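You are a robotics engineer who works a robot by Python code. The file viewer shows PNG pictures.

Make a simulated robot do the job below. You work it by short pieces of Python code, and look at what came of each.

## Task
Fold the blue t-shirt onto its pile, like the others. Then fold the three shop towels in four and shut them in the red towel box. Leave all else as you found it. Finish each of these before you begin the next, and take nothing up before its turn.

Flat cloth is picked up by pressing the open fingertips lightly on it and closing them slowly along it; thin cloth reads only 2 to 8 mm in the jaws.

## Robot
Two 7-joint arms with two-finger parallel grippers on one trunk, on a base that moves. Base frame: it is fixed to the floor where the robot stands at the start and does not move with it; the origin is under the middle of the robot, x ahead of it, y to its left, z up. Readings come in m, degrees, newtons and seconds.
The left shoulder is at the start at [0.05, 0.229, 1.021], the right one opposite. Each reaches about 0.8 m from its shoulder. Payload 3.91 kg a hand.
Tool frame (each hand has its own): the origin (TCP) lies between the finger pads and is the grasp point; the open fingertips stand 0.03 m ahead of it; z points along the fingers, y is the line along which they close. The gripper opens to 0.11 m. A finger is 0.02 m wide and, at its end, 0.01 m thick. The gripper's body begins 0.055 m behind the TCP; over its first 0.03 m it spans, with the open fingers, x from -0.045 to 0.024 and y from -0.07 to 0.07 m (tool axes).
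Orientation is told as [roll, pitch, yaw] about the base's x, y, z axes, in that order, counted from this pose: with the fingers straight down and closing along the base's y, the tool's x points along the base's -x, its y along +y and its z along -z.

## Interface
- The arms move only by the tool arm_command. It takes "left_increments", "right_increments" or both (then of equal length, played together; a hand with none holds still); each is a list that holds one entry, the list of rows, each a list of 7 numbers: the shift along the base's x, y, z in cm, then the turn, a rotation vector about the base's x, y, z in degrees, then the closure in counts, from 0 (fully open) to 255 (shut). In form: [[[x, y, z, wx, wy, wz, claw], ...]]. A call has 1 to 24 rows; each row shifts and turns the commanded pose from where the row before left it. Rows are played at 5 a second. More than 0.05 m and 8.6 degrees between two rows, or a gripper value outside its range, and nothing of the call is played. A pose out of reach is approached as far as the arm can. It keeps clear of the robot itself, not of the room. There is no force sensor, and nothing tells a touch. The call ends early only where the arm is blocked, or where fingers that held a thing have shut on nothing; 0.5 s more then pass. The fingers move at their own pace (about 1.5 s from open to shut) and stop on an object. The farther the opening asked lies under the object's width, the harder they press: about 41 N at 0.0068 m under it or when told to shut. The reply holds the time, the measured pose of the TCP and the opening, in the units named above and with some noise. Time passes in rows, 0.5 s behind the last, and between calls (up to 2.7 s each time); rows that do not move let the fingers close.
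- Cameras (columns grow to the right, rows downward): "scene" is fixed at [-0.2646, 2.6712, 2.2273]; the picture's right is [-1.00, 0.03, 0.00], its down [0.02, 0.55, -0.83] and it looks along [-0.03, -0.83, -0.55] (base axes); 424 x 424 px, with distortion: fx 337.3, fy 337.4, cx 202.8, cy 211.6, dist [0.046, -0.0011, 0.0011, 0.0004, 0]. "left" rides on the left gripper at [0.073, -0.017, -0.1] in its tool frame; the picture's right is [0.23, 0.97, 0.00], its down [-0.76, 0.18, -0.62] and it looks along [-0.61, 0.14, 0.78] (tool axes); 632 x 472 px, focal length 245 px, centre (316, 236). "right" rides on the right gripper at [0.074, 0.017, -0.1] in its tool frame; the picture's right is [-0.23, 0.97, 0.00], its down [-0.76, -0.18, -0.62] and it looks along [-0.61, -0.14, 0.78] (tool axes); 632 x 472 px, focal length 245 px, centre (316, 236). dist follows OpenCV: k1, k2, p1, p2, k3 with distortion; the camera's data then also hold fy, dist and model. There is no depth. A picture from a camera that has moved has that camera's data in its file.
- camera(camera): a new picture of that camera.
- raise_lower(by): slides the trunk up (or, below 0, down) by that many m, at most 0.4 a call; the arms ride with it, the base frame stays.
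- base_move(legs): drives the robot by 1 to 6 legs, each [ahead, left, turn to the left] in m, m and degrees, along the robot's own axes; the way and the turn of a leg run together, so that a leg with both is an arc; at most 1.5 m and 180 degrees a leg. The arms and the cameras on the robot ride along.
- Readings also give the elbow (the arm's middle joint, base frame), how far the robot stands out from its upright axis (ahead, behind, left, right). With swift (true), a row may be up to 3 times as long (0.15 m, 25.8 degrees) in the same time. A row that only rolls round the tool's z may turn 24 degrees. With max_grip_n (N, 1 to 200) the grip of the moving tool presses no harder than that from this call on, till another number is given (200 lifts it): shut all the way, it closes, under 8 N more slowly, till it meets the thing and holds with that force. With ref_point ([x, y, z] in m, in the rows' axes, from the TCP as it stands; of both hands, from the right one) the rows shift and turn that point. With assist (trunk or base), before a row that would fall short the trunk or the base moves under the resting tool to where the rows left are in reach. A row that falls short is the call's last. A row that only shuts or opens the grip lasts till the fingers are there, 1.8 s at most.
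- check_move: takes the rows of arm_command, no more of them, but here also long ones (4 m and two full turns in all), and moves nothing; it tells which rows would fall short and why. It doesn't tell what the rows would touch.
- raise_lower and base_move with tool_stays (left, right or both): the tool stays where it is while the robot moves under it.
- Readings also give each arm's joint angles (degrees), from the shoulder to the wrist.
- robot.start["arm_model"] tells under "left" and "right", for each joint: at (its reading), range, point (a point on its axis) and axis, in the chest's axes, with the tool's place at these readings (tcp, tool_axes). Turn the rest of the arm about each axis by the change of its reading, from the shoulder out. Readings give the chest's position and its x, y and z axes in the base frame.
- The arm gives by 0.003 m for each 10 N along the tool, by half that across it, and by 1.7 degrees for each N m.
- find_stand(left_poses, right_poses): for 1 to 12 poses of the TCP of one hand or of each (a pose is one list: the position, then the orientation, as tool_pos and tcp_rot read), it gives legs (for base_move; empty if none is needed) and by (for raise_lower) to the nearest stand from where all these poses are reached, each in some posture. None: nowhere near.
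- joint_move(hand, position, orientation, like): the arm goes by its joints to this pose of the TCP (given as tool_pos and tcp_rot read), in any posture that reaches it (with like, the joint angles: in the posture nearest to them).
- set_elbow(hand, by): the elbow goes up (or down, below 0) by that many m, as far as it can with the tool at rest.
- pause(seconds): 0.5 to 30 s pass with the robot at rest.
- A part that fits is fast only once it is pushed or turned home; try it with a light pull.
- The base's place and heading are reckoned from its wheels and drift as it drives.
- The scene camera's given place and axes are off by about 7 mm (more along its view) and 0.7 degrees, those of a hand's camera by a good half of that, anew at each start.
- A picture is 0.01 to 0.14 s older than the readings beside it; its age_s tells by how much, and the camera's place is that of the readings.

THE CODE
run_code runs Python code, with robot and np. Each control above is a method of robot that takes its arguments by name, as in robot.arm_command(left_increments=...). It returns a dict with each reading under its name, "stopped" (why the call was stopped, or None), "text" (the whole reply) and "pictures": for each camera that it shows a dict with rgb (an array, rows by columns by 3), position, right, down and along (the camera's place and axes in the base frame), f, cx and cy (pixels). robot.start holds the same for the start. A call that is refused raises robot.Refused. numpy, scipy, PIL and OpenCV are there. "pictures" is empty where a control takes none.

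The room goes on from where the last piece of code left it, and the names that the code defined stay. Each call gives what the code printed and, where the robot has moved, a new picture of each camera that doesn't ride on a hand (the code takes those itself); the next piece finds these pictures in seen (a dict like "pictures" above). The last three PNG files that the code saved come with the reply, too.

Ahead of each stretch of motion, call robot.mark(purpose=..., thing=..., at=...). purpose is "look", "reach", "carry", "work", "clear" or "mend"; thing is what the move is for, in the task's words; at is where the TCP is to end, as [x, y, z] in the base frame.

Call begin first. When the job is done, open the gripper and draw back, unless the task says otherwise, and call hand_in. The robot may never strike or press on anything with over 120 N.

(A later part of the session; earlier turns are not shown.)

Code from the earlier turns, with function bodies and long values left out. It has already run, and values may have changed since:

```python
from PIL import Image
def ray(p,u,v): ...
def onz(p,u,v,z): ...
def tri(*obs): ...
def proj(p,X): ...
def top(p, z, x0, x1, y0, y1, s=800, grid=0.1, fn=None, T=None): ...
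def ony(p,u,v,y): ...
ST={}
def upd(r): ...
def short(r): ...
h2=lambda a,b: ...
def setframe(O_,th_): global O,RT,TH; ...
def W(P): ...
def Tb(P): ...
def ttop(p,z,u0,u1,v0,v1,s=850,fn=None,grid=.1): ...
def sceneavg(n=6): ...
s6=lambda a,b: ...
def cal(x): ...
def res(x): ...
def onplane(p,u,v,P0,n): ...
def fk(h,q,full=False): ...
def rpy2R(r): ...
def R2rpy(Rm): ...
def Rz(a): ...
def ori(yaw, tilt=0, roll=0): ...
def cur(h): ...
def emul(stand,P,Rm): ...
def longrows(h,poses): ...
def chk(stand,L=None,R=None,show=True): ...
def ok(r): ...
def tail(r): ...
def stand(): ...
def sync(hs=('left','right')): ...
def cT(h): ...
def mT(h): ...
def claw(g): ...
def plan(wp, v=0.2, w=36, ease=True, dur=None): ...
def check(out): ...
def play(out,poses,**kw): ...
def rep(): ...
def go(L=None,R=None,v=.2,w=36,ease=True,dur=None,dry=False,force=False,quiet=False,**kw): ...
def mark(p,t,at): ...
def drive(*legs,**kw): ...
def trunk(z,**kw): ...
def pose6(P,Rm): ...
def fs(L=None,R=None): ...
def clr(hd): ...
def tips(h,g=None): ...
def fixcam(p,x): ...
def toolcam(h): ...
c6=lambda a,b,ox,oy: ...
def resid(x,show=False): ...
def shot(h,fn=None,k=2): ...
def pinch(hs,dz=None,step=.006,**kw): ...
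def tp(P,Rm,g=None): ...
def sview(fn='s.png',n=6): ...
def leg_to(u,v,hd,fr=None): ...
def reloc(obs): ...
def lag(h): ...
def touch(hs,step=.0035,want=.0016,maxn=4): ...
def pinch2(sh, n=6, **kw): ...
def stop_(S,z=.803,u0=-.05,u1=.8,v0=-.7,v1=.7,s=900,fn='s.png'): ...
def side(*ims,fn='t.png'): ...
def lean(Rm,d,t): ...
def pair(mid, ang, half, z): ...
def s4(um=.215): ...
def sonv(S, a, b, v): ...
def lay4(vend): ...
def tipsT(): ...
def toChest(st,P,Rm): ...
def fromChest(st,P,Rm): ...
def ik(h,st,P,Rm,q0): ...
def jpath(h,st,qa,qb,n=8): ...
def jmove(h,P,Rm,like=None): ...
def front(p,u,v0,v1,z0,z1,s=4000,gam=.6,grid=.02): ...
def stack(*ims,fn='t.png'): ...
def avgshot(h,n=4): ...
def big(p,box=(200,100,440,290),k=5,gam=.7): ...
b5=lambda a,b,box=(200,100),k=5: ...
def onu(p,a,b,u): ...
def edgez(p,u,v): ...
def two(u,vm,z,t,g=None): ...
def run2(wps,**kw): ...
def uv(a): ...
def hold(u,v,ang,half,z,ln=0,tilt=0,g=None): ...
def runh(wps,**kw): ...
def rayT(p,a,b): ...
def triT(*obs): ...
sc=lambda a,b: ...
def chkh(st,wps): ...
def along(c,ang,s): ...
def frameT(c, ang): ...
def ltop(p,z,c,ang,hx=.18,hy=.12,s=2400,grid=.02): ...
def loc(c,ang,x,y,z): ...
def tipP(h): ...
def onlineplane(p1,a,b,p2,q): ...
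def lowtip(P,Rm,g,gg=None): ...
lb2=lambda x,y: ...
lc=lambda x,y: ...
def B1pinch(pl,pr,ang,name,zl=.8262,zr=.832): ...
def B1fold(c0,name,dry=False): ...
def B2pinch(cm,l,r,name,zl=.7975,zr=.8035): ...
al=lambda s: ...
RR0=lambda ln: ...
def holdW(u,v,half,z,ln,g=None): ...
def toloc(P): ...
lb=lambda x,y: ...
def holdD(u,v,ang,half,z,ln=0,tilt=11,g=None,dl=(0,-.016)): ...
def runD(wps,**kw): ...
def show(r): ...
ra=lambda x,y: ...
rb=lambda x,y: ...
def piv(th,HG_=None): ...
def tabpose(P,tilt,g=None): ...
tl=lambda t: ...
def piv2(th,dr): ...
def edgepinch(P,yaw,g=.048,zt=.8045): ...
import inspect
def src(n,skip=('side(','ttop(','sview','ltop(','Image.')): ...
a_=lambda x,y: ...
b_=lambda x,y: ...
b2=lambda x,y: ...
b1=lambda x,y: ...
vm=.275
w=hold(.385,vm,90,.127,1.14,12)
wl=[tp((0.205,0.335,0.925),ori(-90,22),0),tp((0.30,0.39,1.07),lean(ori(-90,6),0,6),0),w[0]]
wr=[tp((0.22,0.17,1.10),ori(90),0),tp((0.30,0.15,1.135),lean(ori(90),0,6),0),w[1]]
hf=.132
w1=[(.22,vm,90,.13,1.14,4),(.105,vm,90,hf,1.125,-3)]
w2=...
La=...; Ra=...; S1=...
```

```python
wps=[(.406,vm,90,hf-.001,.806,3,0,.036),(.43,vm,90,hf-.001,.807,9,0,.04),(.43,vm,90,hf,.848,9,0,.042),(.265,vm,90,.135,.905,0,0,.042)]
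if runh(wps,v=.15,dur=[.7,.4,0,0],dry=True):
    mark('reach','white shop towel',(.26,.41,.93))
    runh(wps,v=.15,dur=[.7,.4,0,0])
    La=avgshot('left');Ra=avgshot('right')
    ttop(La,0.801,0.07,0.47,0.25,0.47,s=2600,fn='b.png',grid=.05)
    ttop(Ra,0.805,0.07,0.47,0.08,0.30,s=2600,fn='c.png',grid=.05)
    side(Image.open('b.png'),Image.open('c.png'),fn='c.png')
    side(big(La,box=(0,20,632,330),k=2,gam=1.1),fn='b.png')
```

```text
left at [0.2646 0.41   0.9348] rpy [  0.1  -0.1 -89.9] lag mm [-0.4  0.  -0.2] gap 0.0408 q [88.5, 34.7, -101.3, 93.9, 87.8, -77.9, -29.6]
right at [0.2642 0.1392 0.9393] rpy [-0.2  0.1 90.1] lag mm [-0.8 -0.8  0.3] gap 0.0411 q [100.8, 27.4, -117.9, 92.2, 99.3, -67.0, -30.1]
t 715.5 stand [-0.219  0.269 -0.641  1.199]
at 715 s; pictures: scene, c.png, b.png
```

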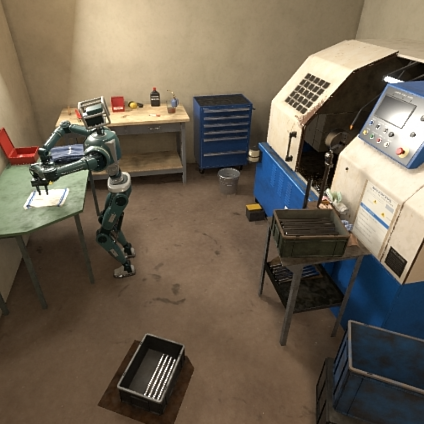

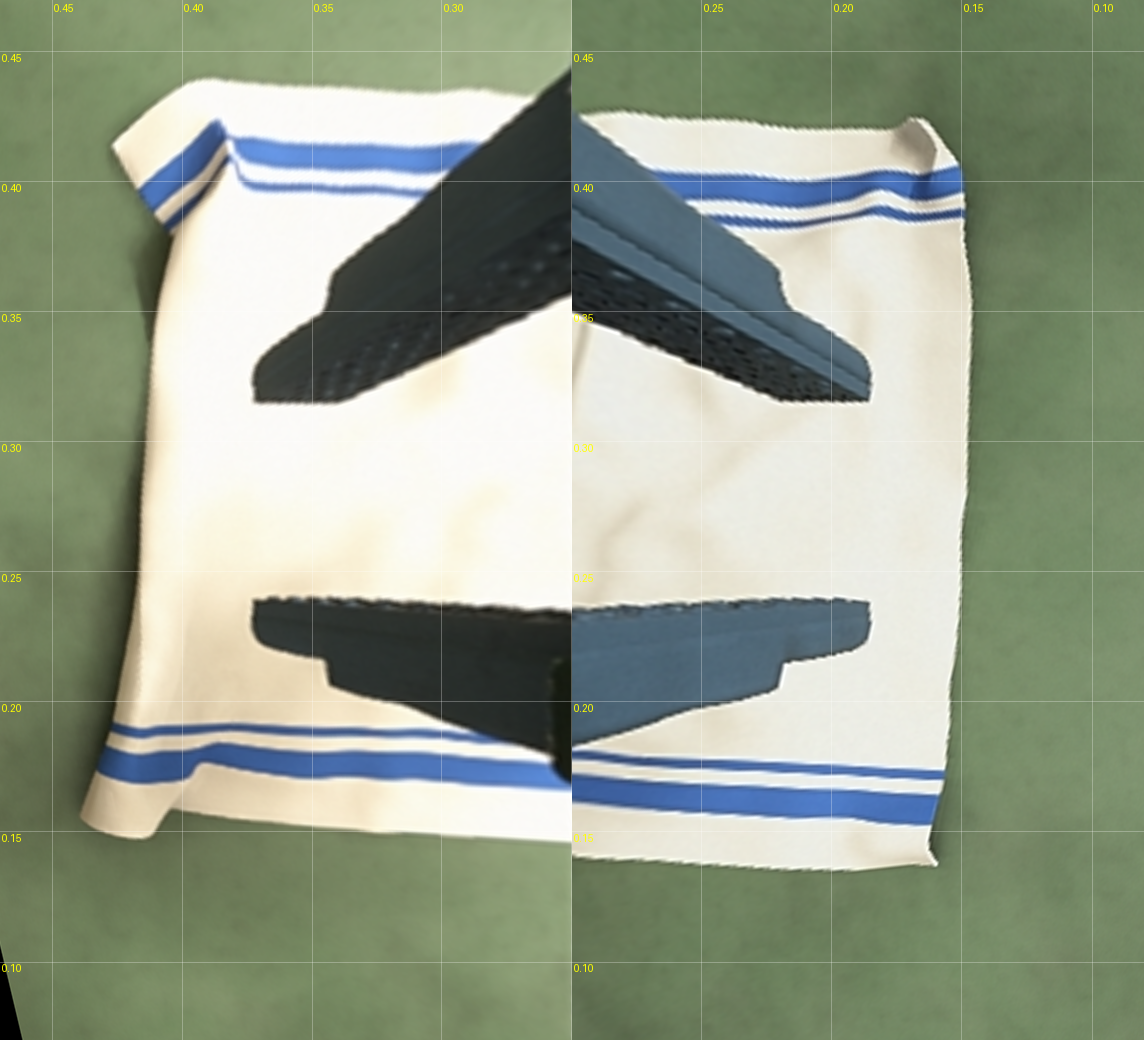

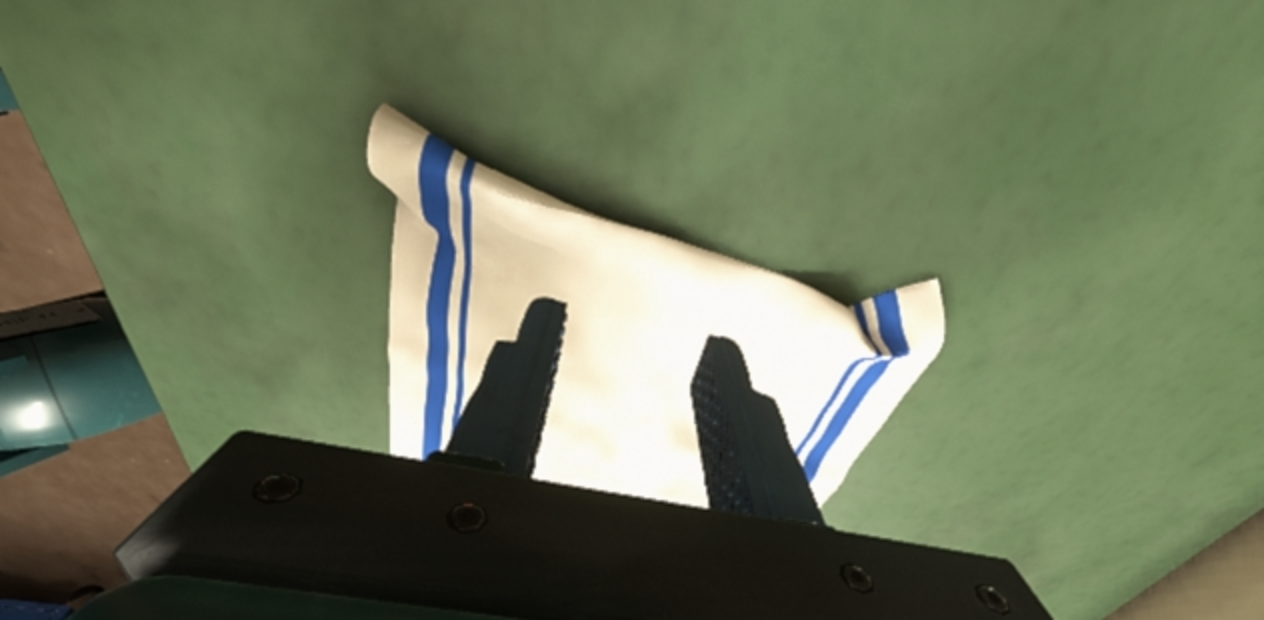

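```python
mark('reach','white shop towel',(.279,.161,.833))
go(L=[tp((.28,.415,.89),ori(-92),.042),tp((.288,.412,.875),ori(-94),.042)],R=[((.279,.161,.862),ori(86.5),None),((.279,.161,.833),None,None)],v=[.13,.05],quiet=True)
touch(['right'],step=.0025)
pinch2({'right':[0,0,0]},n=5)
La0=avgshot('left');Rb=shot('right')
if ST['right_finger_gap']>.0015:
    mark('mend','white shop towel',(.277,.115,.84))
    p=cT('right')[0]
    go(R=[(p+[0,-.008,.007],None,None),(p+[-.003,-.048,.007],None,None)],v=.05)
La=avgshot('left')
side(big(La0,box=(140,20,520,260),k=2,gam=1.1),big(La,box=(140,20,520,260),k=2,gam=1.1),big(Rb,k=2),fn='a.png')
ttop(La,0.801,0.10,0.47,0.25,0.47,s=2600,fn='b.png',grid=.05)
```

```text
{'right': (np.float64(0.8337), np.float64(2.2))}
left at [0.2867 0.412  0.9049] rpy [  0.2  -0.  -94. ] lag mm [-1.3 -0.  -0.1] gap 0.0408 q [85.0, 31.7, -101.8, 86.2, 86.5, -75.2, -38.0]
right at [0.2787 0.1609 0.8338] rpy [-0.2  0.2 86.6] lag mm [-0.3 -0.1  2.3] gap 0.002 q [87.5, 18.8, -120.4, 78.3, 94.1, -59.0, -28.2]
t 720.7 stand [-0.219  0.269 -0.641  1.2  ]
left at [0.2871 0.412  0.9046] rpy [  0.1   0.  -94. ] lag mm [-0.9 -0.  -0.4] gap 0.0408 q [84.9, 31.7, -101.9, 86.2, 86.4, -75.2, -38.0]
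right at [0.2756 0.1127 0.8382] rpy [ 0.   0.2 86.6] lag mm [-0.4 -0.3 -0.3] gap 0.002 q [89.7, 25.8, -122.6, 82.6, 94.2, -57.6, -31.5]
t 722.5 stand [-0.219  0.269 -0.641  1.2  ]
at 723 s; pictures: scene, a.png, b.png
```

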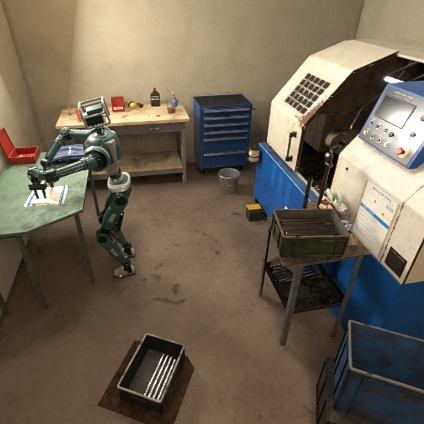

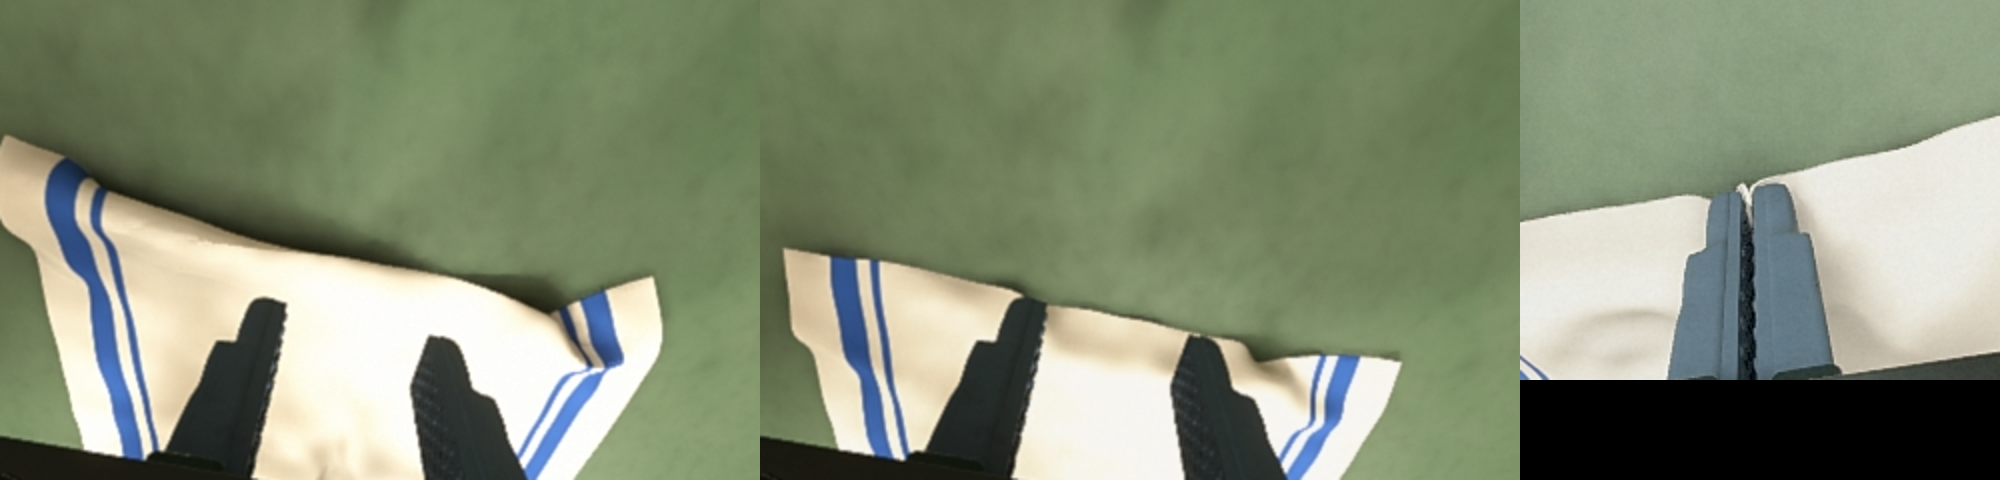

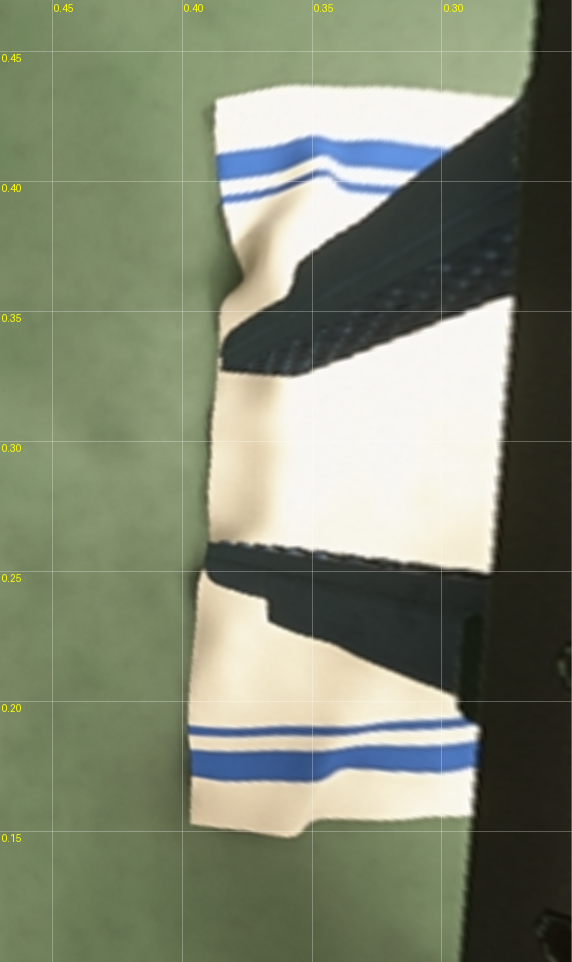

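```python
mark('reach','white shop towel',(.291,.377,.827))
go(L=[((.291,.3785,.86),ori(-93.3),None),((.291,.3775,.8265),None,None)],v=[.12,.05],quiet=True)
touch(['left'],step=.0025)
mark('work','white shop towel',(.04,.29,.99))
pinch2({'left':[0,0,0]},n=5)
Lb=shot('left');side(big(Lb,k=3),fn='b.png')
a,b=tipP('left'),tipP('right');HB=np.linalg.norm((a-b)[:2])/2+.001;m=(a+b)/2;an=np.degrees(np.arctan2(*(a-b)[1::-1]));print(HB,m,an)
c1=(.16,.225);al=lambda s:along(c1,135,-s)
w1=[(m[0],m[1],an,HB-.001,.87),(m[0]-.006,m[1],an+4,HB,.955),(.20,.23,112,HB,.975),(*al(-.035),135,HB,.968,-2)]
if ST['left_finger_gap']>.0015 and runh(w1,dry=True):
    runh(w1,v=.16,w=40)
    La=shot('left');Ra=shot('right');La=shot('left');Ra=shot('right');side(big(La,(200,20,440,290),k=3),big(Ra,(200,20,440,290),k=3),fn='a.png');S1=sview()
```

```text
{'left': (np.float64(0.8276), np.float64(2.6))}
left at [0.2905 0.3767 0.8275] rpy [  0.3   0.1 -93.1] lag mm [-0.5 -0.8  2.5] gap 0.0027 q [77.0, 22.9, -104.3, 75.7, 82.3, -68.4, -36.6]
right at [0.2752 0.1127 0.8386] rpy [-0.1  0.2 86.5] lag mm [-0.8 -0.3  0.1] gap 0.002 q [89.6, 25.8, -122.6, 82.6, 94.2, -57.6, -31.4]
t 731.9 stand [-0.219  0.269 -0.641  1.201]
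0.13346249469189386 [0.2835 0.2453 0.8017] 86.75418858867455
left at [0.0412 0.2948 0.9979] rpy [ -1.8  -0.1 -45.1] lag mm [-0.4 -0.6 -0.1] gap 0.0027 q [95.7, 20.7, -97.1, 130.9, 91.4, -81.0, 65.4]
right at [0.2291 0.1062 1.0016] rpy [  1.9  -0.1 135.1] lag mm [-1.3 -0.5 -0.4] gap 0.002 q [107.3, 36.8, -113.7, 103.0, 101.5, -76.3, -74.0]
t 735.1 stand [-0.219  0.269 -0.641  1.199]
at 737 s; pictures: scene, b.png, a.png, s.png
```

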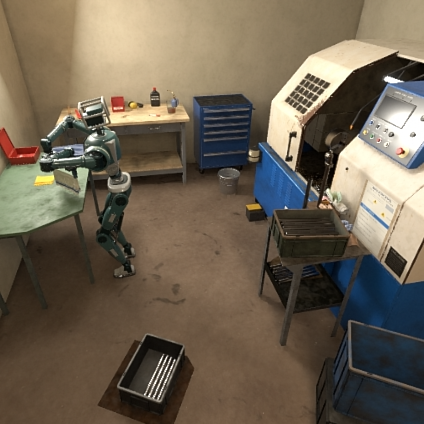

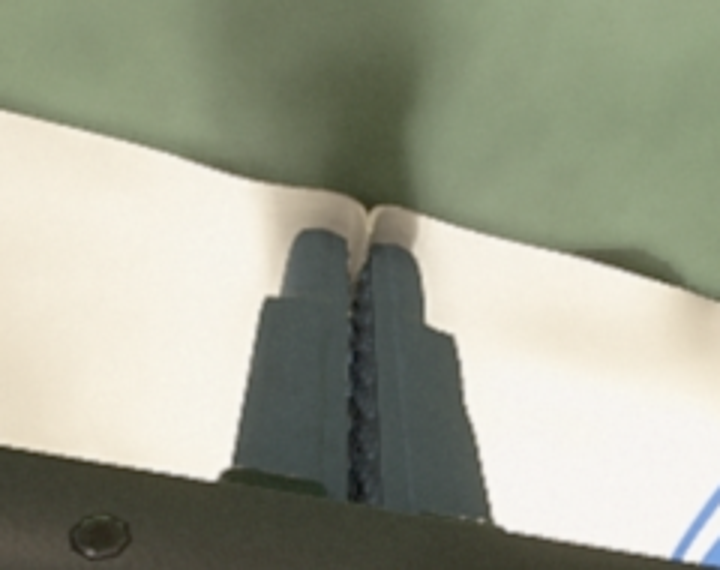

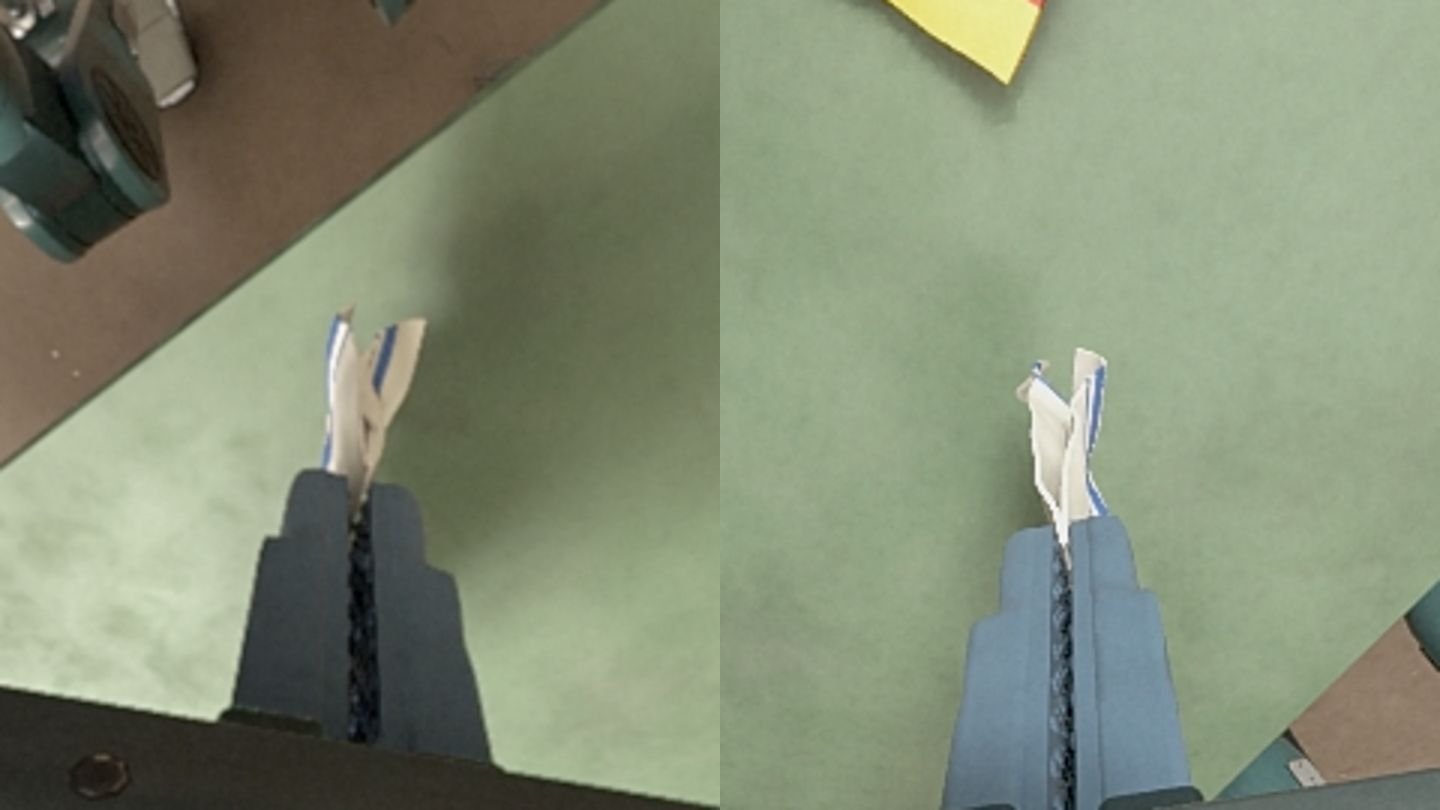

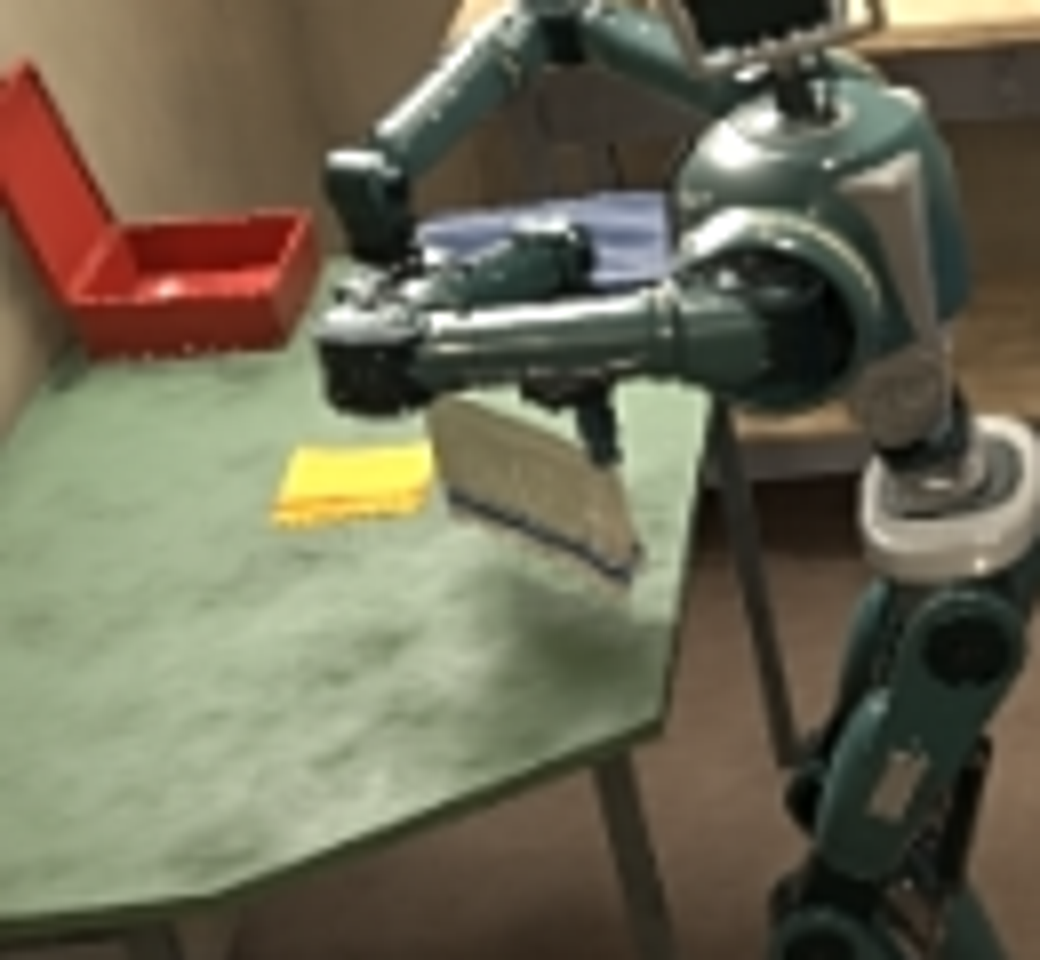

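```python
dn=[(*al(-.032),135,HB,.936,-5),(*al(.016),135,HB,.906,-8),(*al(.072),135,HB,.865,-9),(*al(.127),135,HB,.82,-9),(*al(.151),135,HB,.805,-8)]
if runh(dn,dry=True):
    mark('work','white shop towel',(*al(.151),.835))
    runh(dn,v=.13,w=40)
    La=avgshot('left');Ra=avgshot('right');side(big(La,(60,100,360,290),k=3,gam=1.1),big(Ra,(290,120,590,310),k=3,gam=1.2),fn='a.png');S1=sview()
```

```text
CHECK 8 right hand would fall short: row 8 (row 8: joint 4 at its end (1 is at the shoulder); short by 0.01 m and 0.0 degrees; the last pose is in reach with the trunk moved by -0.05 m; with assist the robot looks for a place from which the rows are in reach)
at 737 s; pictures: scene
```

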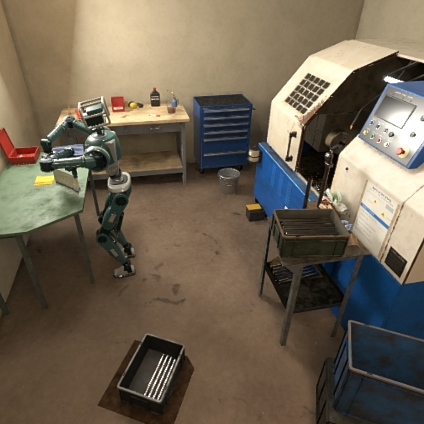

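```python
c1=(.152,.222)
dn=[(*al(-.03),135,HB,.936,-4),(*al(.016),135,HB,.906,-6),(*al(.072),135,HB,.865,-6),(*al(.127),135,HB,.82,-5),(*al(.151),135,HB,.805,-4)]
rel=[(*al(.167),135,HB,.807,0,0,.036),(*al(.191),135,HB,.809,6,0,.04),(*al(.193),135,HB,.845,7,0,.04)]
if runh(dn+rel,dry=True):
    mark('work','white shop towel',(*al(.151),.835))
    runh(dn,v=.13,w=40)
    La=avgshot('left');Ra=avgshot('right');side(big(La,(60,100,360,290),k=3,gam=1.1),big(Ra,(290,120,590,310),k=3,gam=1.2),fn='a.png');S1=sview()
```

```text
left at [0.1649 0.4248 0.8348] rpy [ -4.    0.  -44.8] lag mm [-1.   0.2 -0.1] gap 0.0027 q [80.5, 41.7, -112.2, 108.6, 76.9, -64.0, 26.1]
right at [0.3537 0.2359 0.8391] rpy [  4.3   0.  135.1] lag mm [-0.9  0.   0.2] gap 0.002 q [78.4, -7.0, -113.2, 30.7, 102.5, -73.4, -97.9]
t 739.5 stand [-0.219  0.269 -0.641  1.2  ]
at 739 s; pictures: scene, a.png, s.png
```

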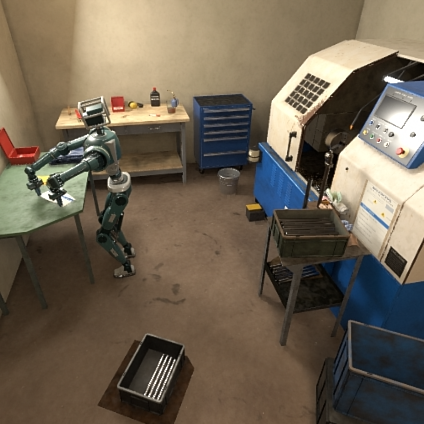

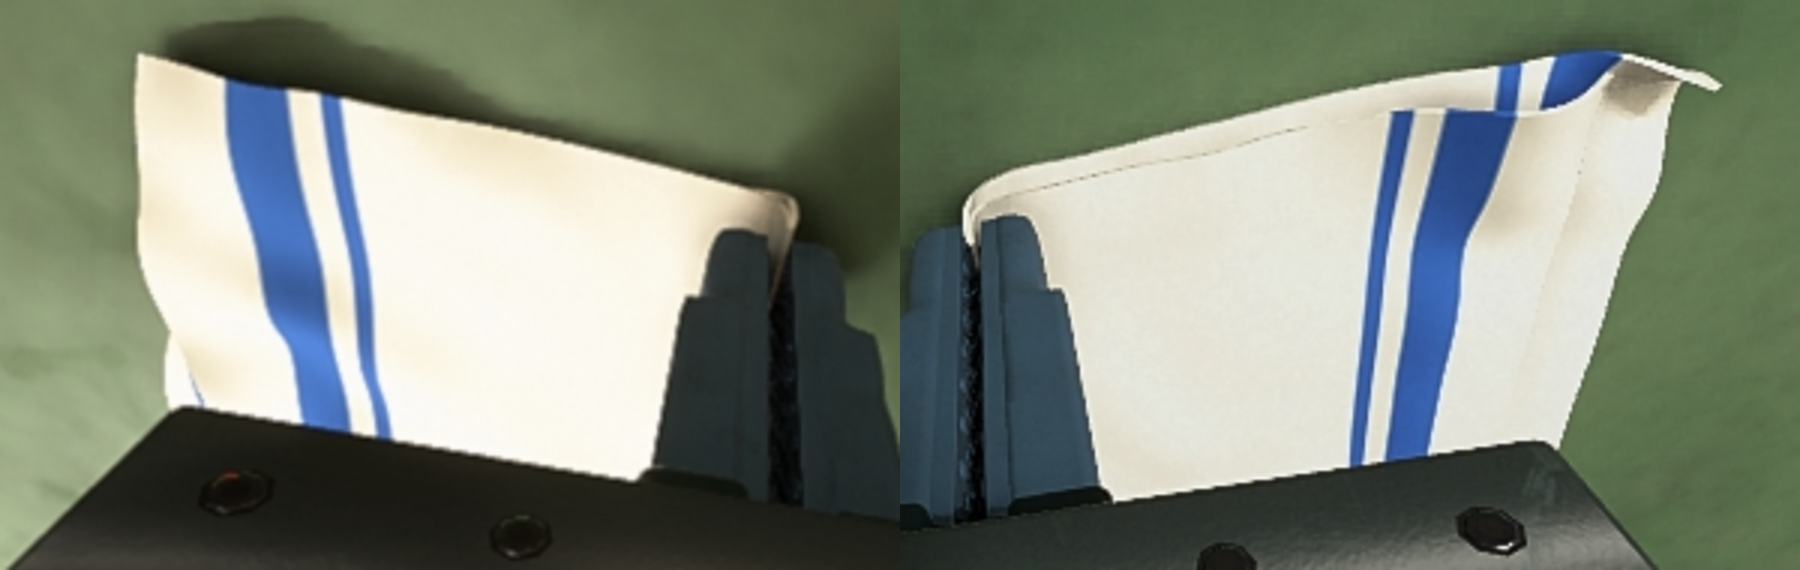

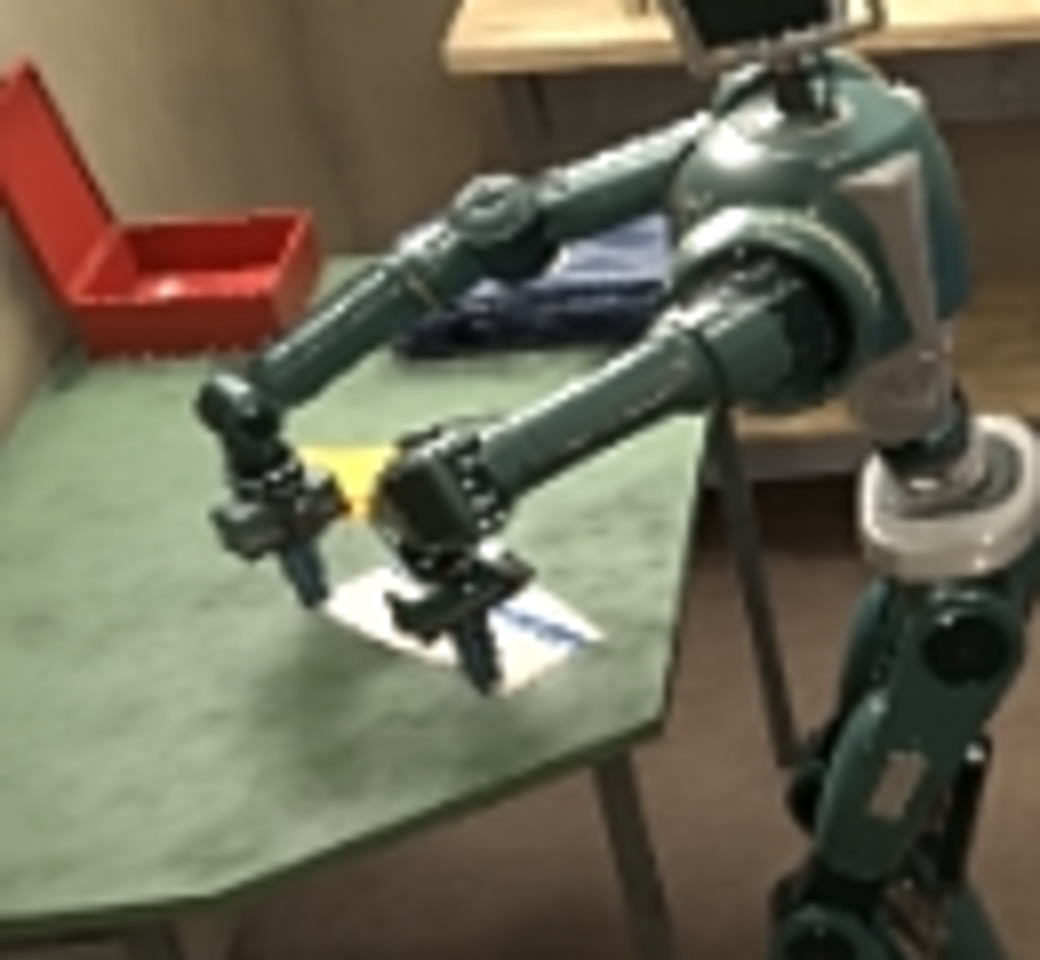

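```python
cm=al(.098);print(cm)
w=[hold(*x) for x in rel+[(*al(.14),90,.105,.885,0,7,.042)]]
wl=[x[0] for x in w]+[tp(loc(cm,45,0,.068,.875),ori(-135,24),.046)]
wr=[x[1] for x in w]+[tp(loc(cm,45,0,-.012,.879),ori(45,13),.046)]
tl_=[tp(loc(cm,45,0,.06,.797),ori(-135,24),.046)];tr_=[tp(loc(cm,45,0,-.003,.803),ori(45,13),.046)]
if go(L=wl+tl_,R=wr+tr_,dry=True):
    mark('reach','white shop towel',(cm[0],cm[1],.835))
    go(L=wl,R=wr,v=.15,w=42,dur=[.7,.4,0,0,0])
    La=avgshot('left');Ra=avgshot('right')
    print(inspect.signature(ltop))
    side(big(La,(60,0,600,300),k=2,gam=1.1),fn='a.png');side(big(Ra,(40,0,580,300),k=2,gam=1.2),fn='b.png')
```

```text
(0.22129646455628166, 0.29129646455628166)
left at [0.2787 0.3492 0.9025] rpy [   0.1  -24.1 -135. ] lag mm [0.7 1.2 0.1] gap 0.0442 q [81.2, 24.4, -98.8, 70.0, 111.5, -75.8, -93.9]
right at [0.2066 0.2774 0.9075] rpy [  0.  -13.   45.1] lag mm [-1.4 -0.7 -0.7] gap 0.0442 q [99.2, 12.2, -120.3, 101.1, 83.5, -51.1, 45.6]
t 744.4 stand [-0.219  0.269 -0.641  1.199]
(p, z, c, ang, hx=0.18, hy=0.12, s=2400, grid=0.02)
at 744 s; pictures: scene, a.png, b.png
```

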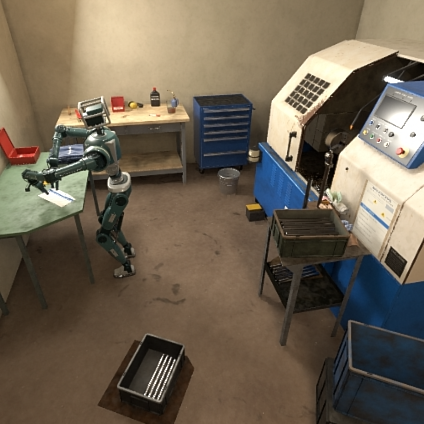

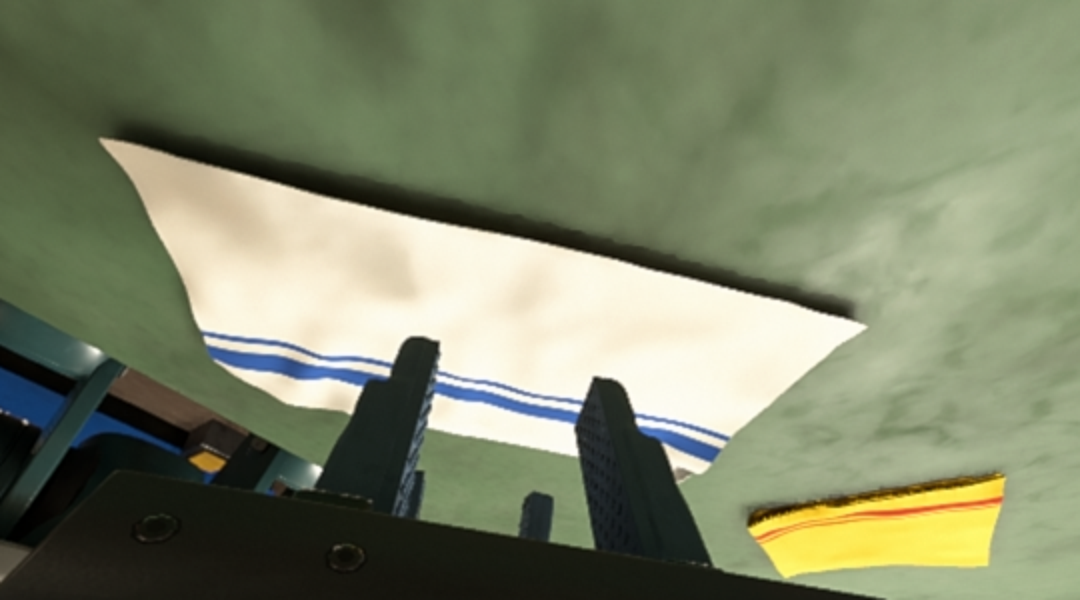

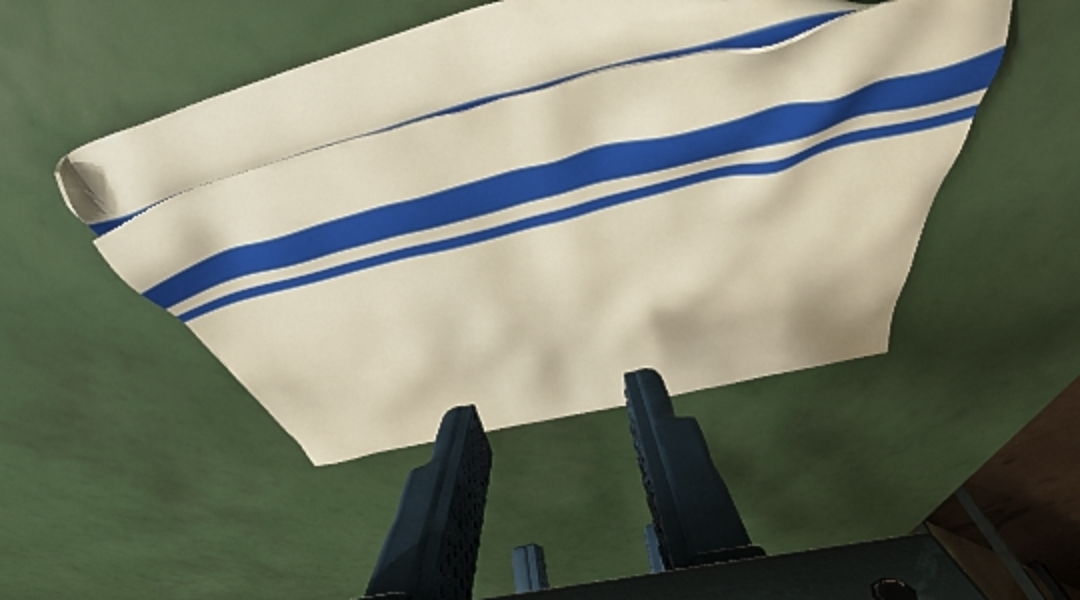

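```python
Ra=avgshot('right');La=avgshot('left')
i1=ltop(Ra,.806,cm,45);i2=ltop(La,.803,cm,45)
o=Image.new('RGB',(i1.size[0],i1.size[1]*2));o.paste(i1,(0,0));o.paste(i2,(0,i1.size[1]));o.save('a.png')
side(big(Ra,(380,0,632,140),k=5,gam=1.1),fn='b.png')
toloc=lambda P:Rz(45)@(np.array(P)-np.array([cm[0],cm[1],0]))
l_=lambda x,y:(60+x/2-.25,y/2-.25);r_=lambda x,y:(40+x/2-.25,y/2-.25)
for nm,a,b in [('foldL',(100,138),(888,351)),('foldR',(867,325),(316,465)),('strL',(203,332),(975,116)),('strR',(729,438),(185,320))]:
    P,e=triT((La,*l_(*a)),(Ra,*r_(*b)));print(nm,toloc(P).round(4),e)
```

```text
foldL [-0.1516  0.0615  0.8016] [0.0017, 0.0017]
foldR [0.1502 0.0641 0.8002] [0.0004, 0.0004]
strL [-0.1503 -0.0353  0.7998] [0.0023, 0.0023]
strR [ 0.1485 -0.0327  0.7992] [0.0001, 0.0001]
at 744 s; pictures: a.png, b.png
```

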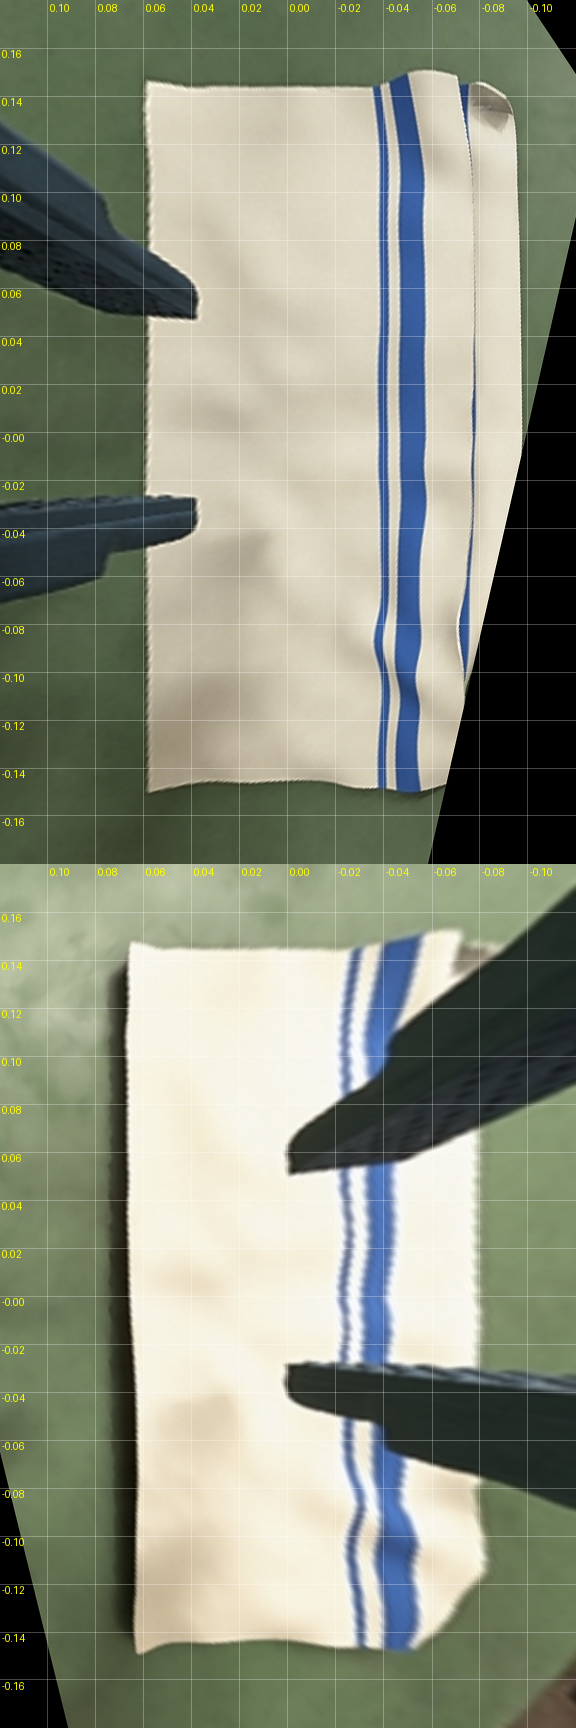

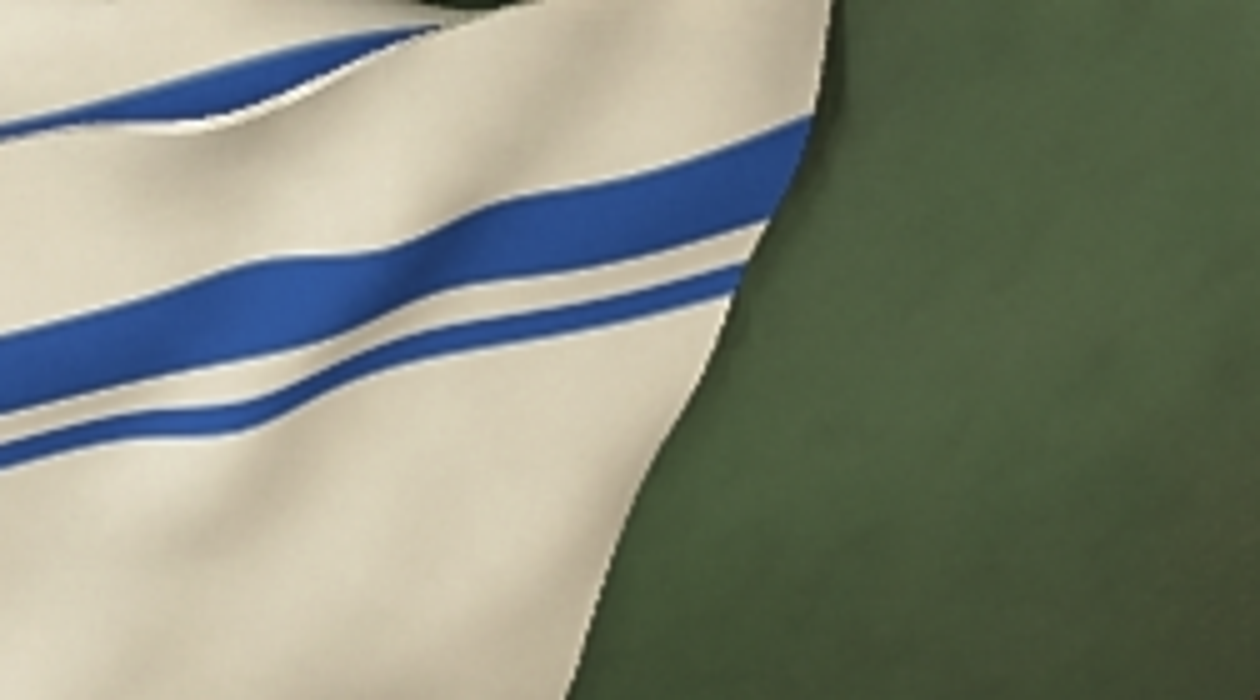

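```python
RL=ori(-135,24);RR=ori(45,13)
wl=[tp(loc(cm,45,0,.054,z),RL,.05) for z in (.83,.803)];wr=[tp(loc(cm,45,-.0005,-.014,z),RR,.05) for z in (.833,.8055)]
mark('reach','white shop towel',tuple(wr[-1][0]))
go(L=wl,R=wr,v=[.12,.05],quiet=True)
touch(['left','right'],want=.002,step=.0025)
mark('work','white shop towel',tuple(cT('right')[0]))
pinch2({'left':[0,0,0],'right':[0,0,0]},n=7)
Lb=avgshot('left');Rb=avgshot('right');side(big(Lb,(160,60,480,290),k=3,gam=1),big(Rb,(160,60,480,290),k=3,gam=1),fn='a.png')
```

```text
{'left': (np.float64(0.8287), np.float64(2.3)), 'right': (np.float64(0.834), np.float64(3.3))}
left at [0.268  0.3381 0.8285] rpy [   0.4  -24.2 -135. ] lag mm [-0.1  0.   2.1] gap 0.0082 q [72.7, 20.6, -99.2, 64.0, 107.4, -70.1, -97.1]
right at [0.2051 0.2772 0.8342] rpy [ -0.  -13.5  45.2] lag mm [-1.1  0.2  3.5] gap 0.0044 q [90.1, 9.3, -124.9, 94.8, 74.6, -45.5, 48.5]
t 755.2 stand [-0.22   0.269 -0.641  1.201]
at 755 s; pictures: scene, a.png
```

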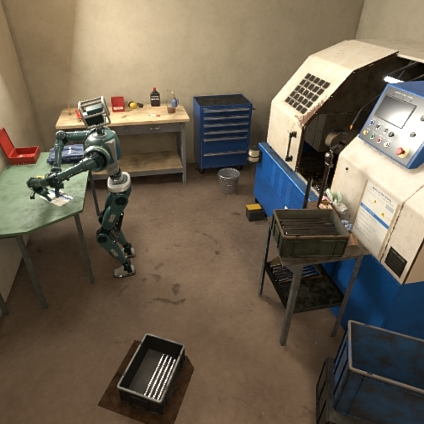

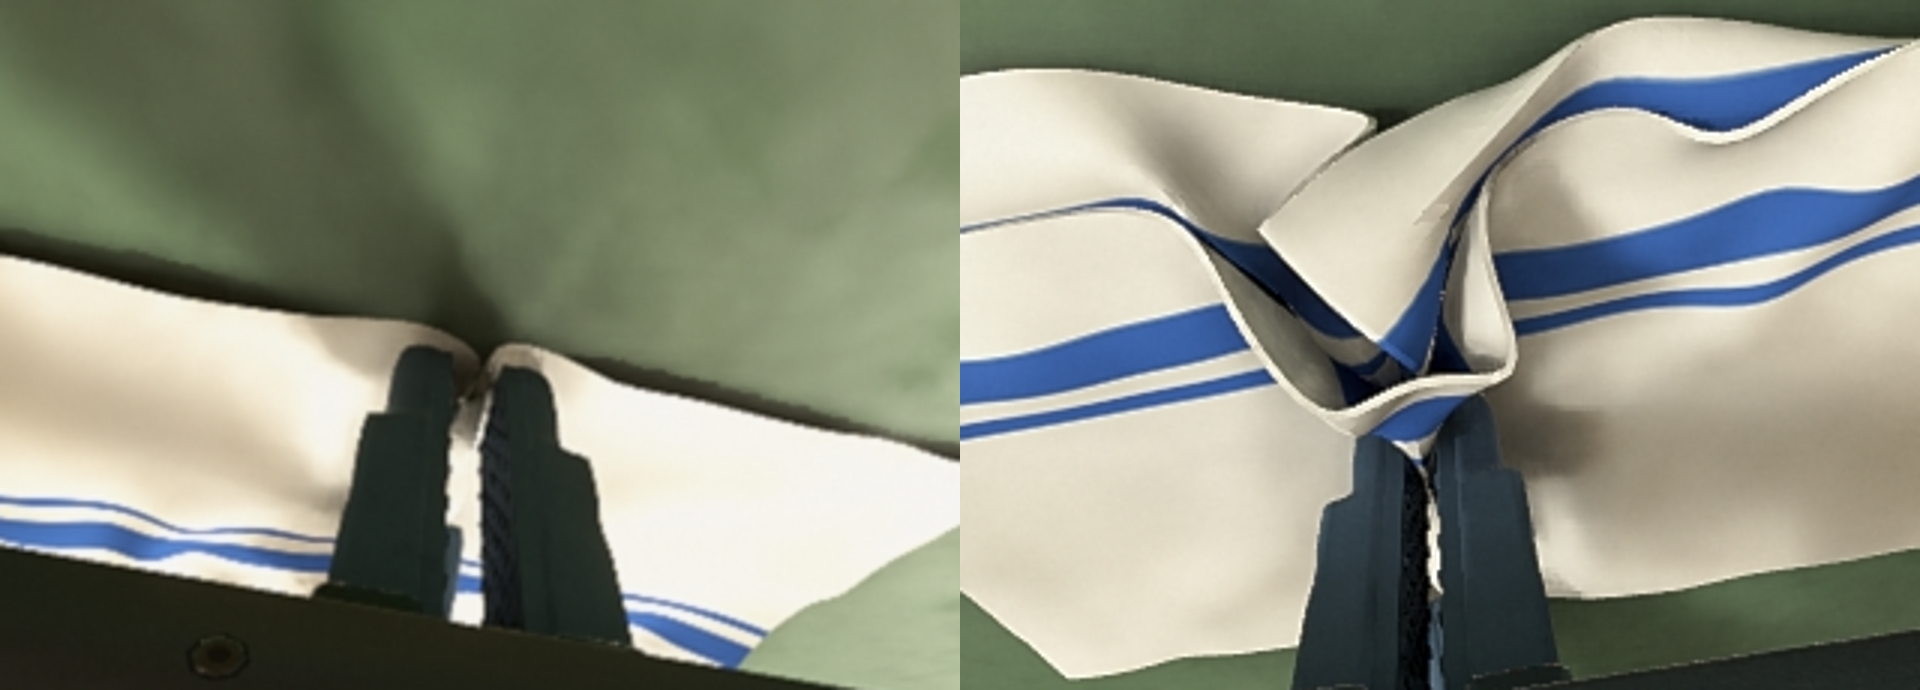

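```python
pl,Rl=cT('left');pr,Rr=cT('right')
mark('work','white shop towel',tuple(pr+[0,0,.18]))
go(L=[(pl+[0,0,.05],None,None),(pl+[0,0,.18],None,None)],R=[(pr+[0,0,.051],None,None),(pr+[0,0,.181],None,None)],v=[.09,.13])
Lb=shot('left');Rb=shot('right');Lb=shot('left');Rb=shot('right');side(big(Lb,(180,20,460,290),k=3,gam=1),big(Rb,(180,20,460,290),k=3,gam=1),fn='a.png');S1=sview()
```

```text
left at [0.2674 0.3385 1.0066] rpy [   0.1  -23.9 -135.2] lag mm [-0.7  0.4  0.2] gap 0.0082 q [90.7, 26.8, -94.4, 78.1, 115.3, -83.6, -85.5]
right at [0.2055 0.2761 1.0112] rpy [ -0.1 -13.   45.2] lag mm [-0.8 -0.9 -0.5] gap 0.0041 q [109.7, 16.2, -112.0, 105.0, 96.1, -60.0, 40.4]
t 757.5 stand [-0.219  0.269 -0.641  1.198]
at 759 s; pictures: scene, a.png, s.png
```

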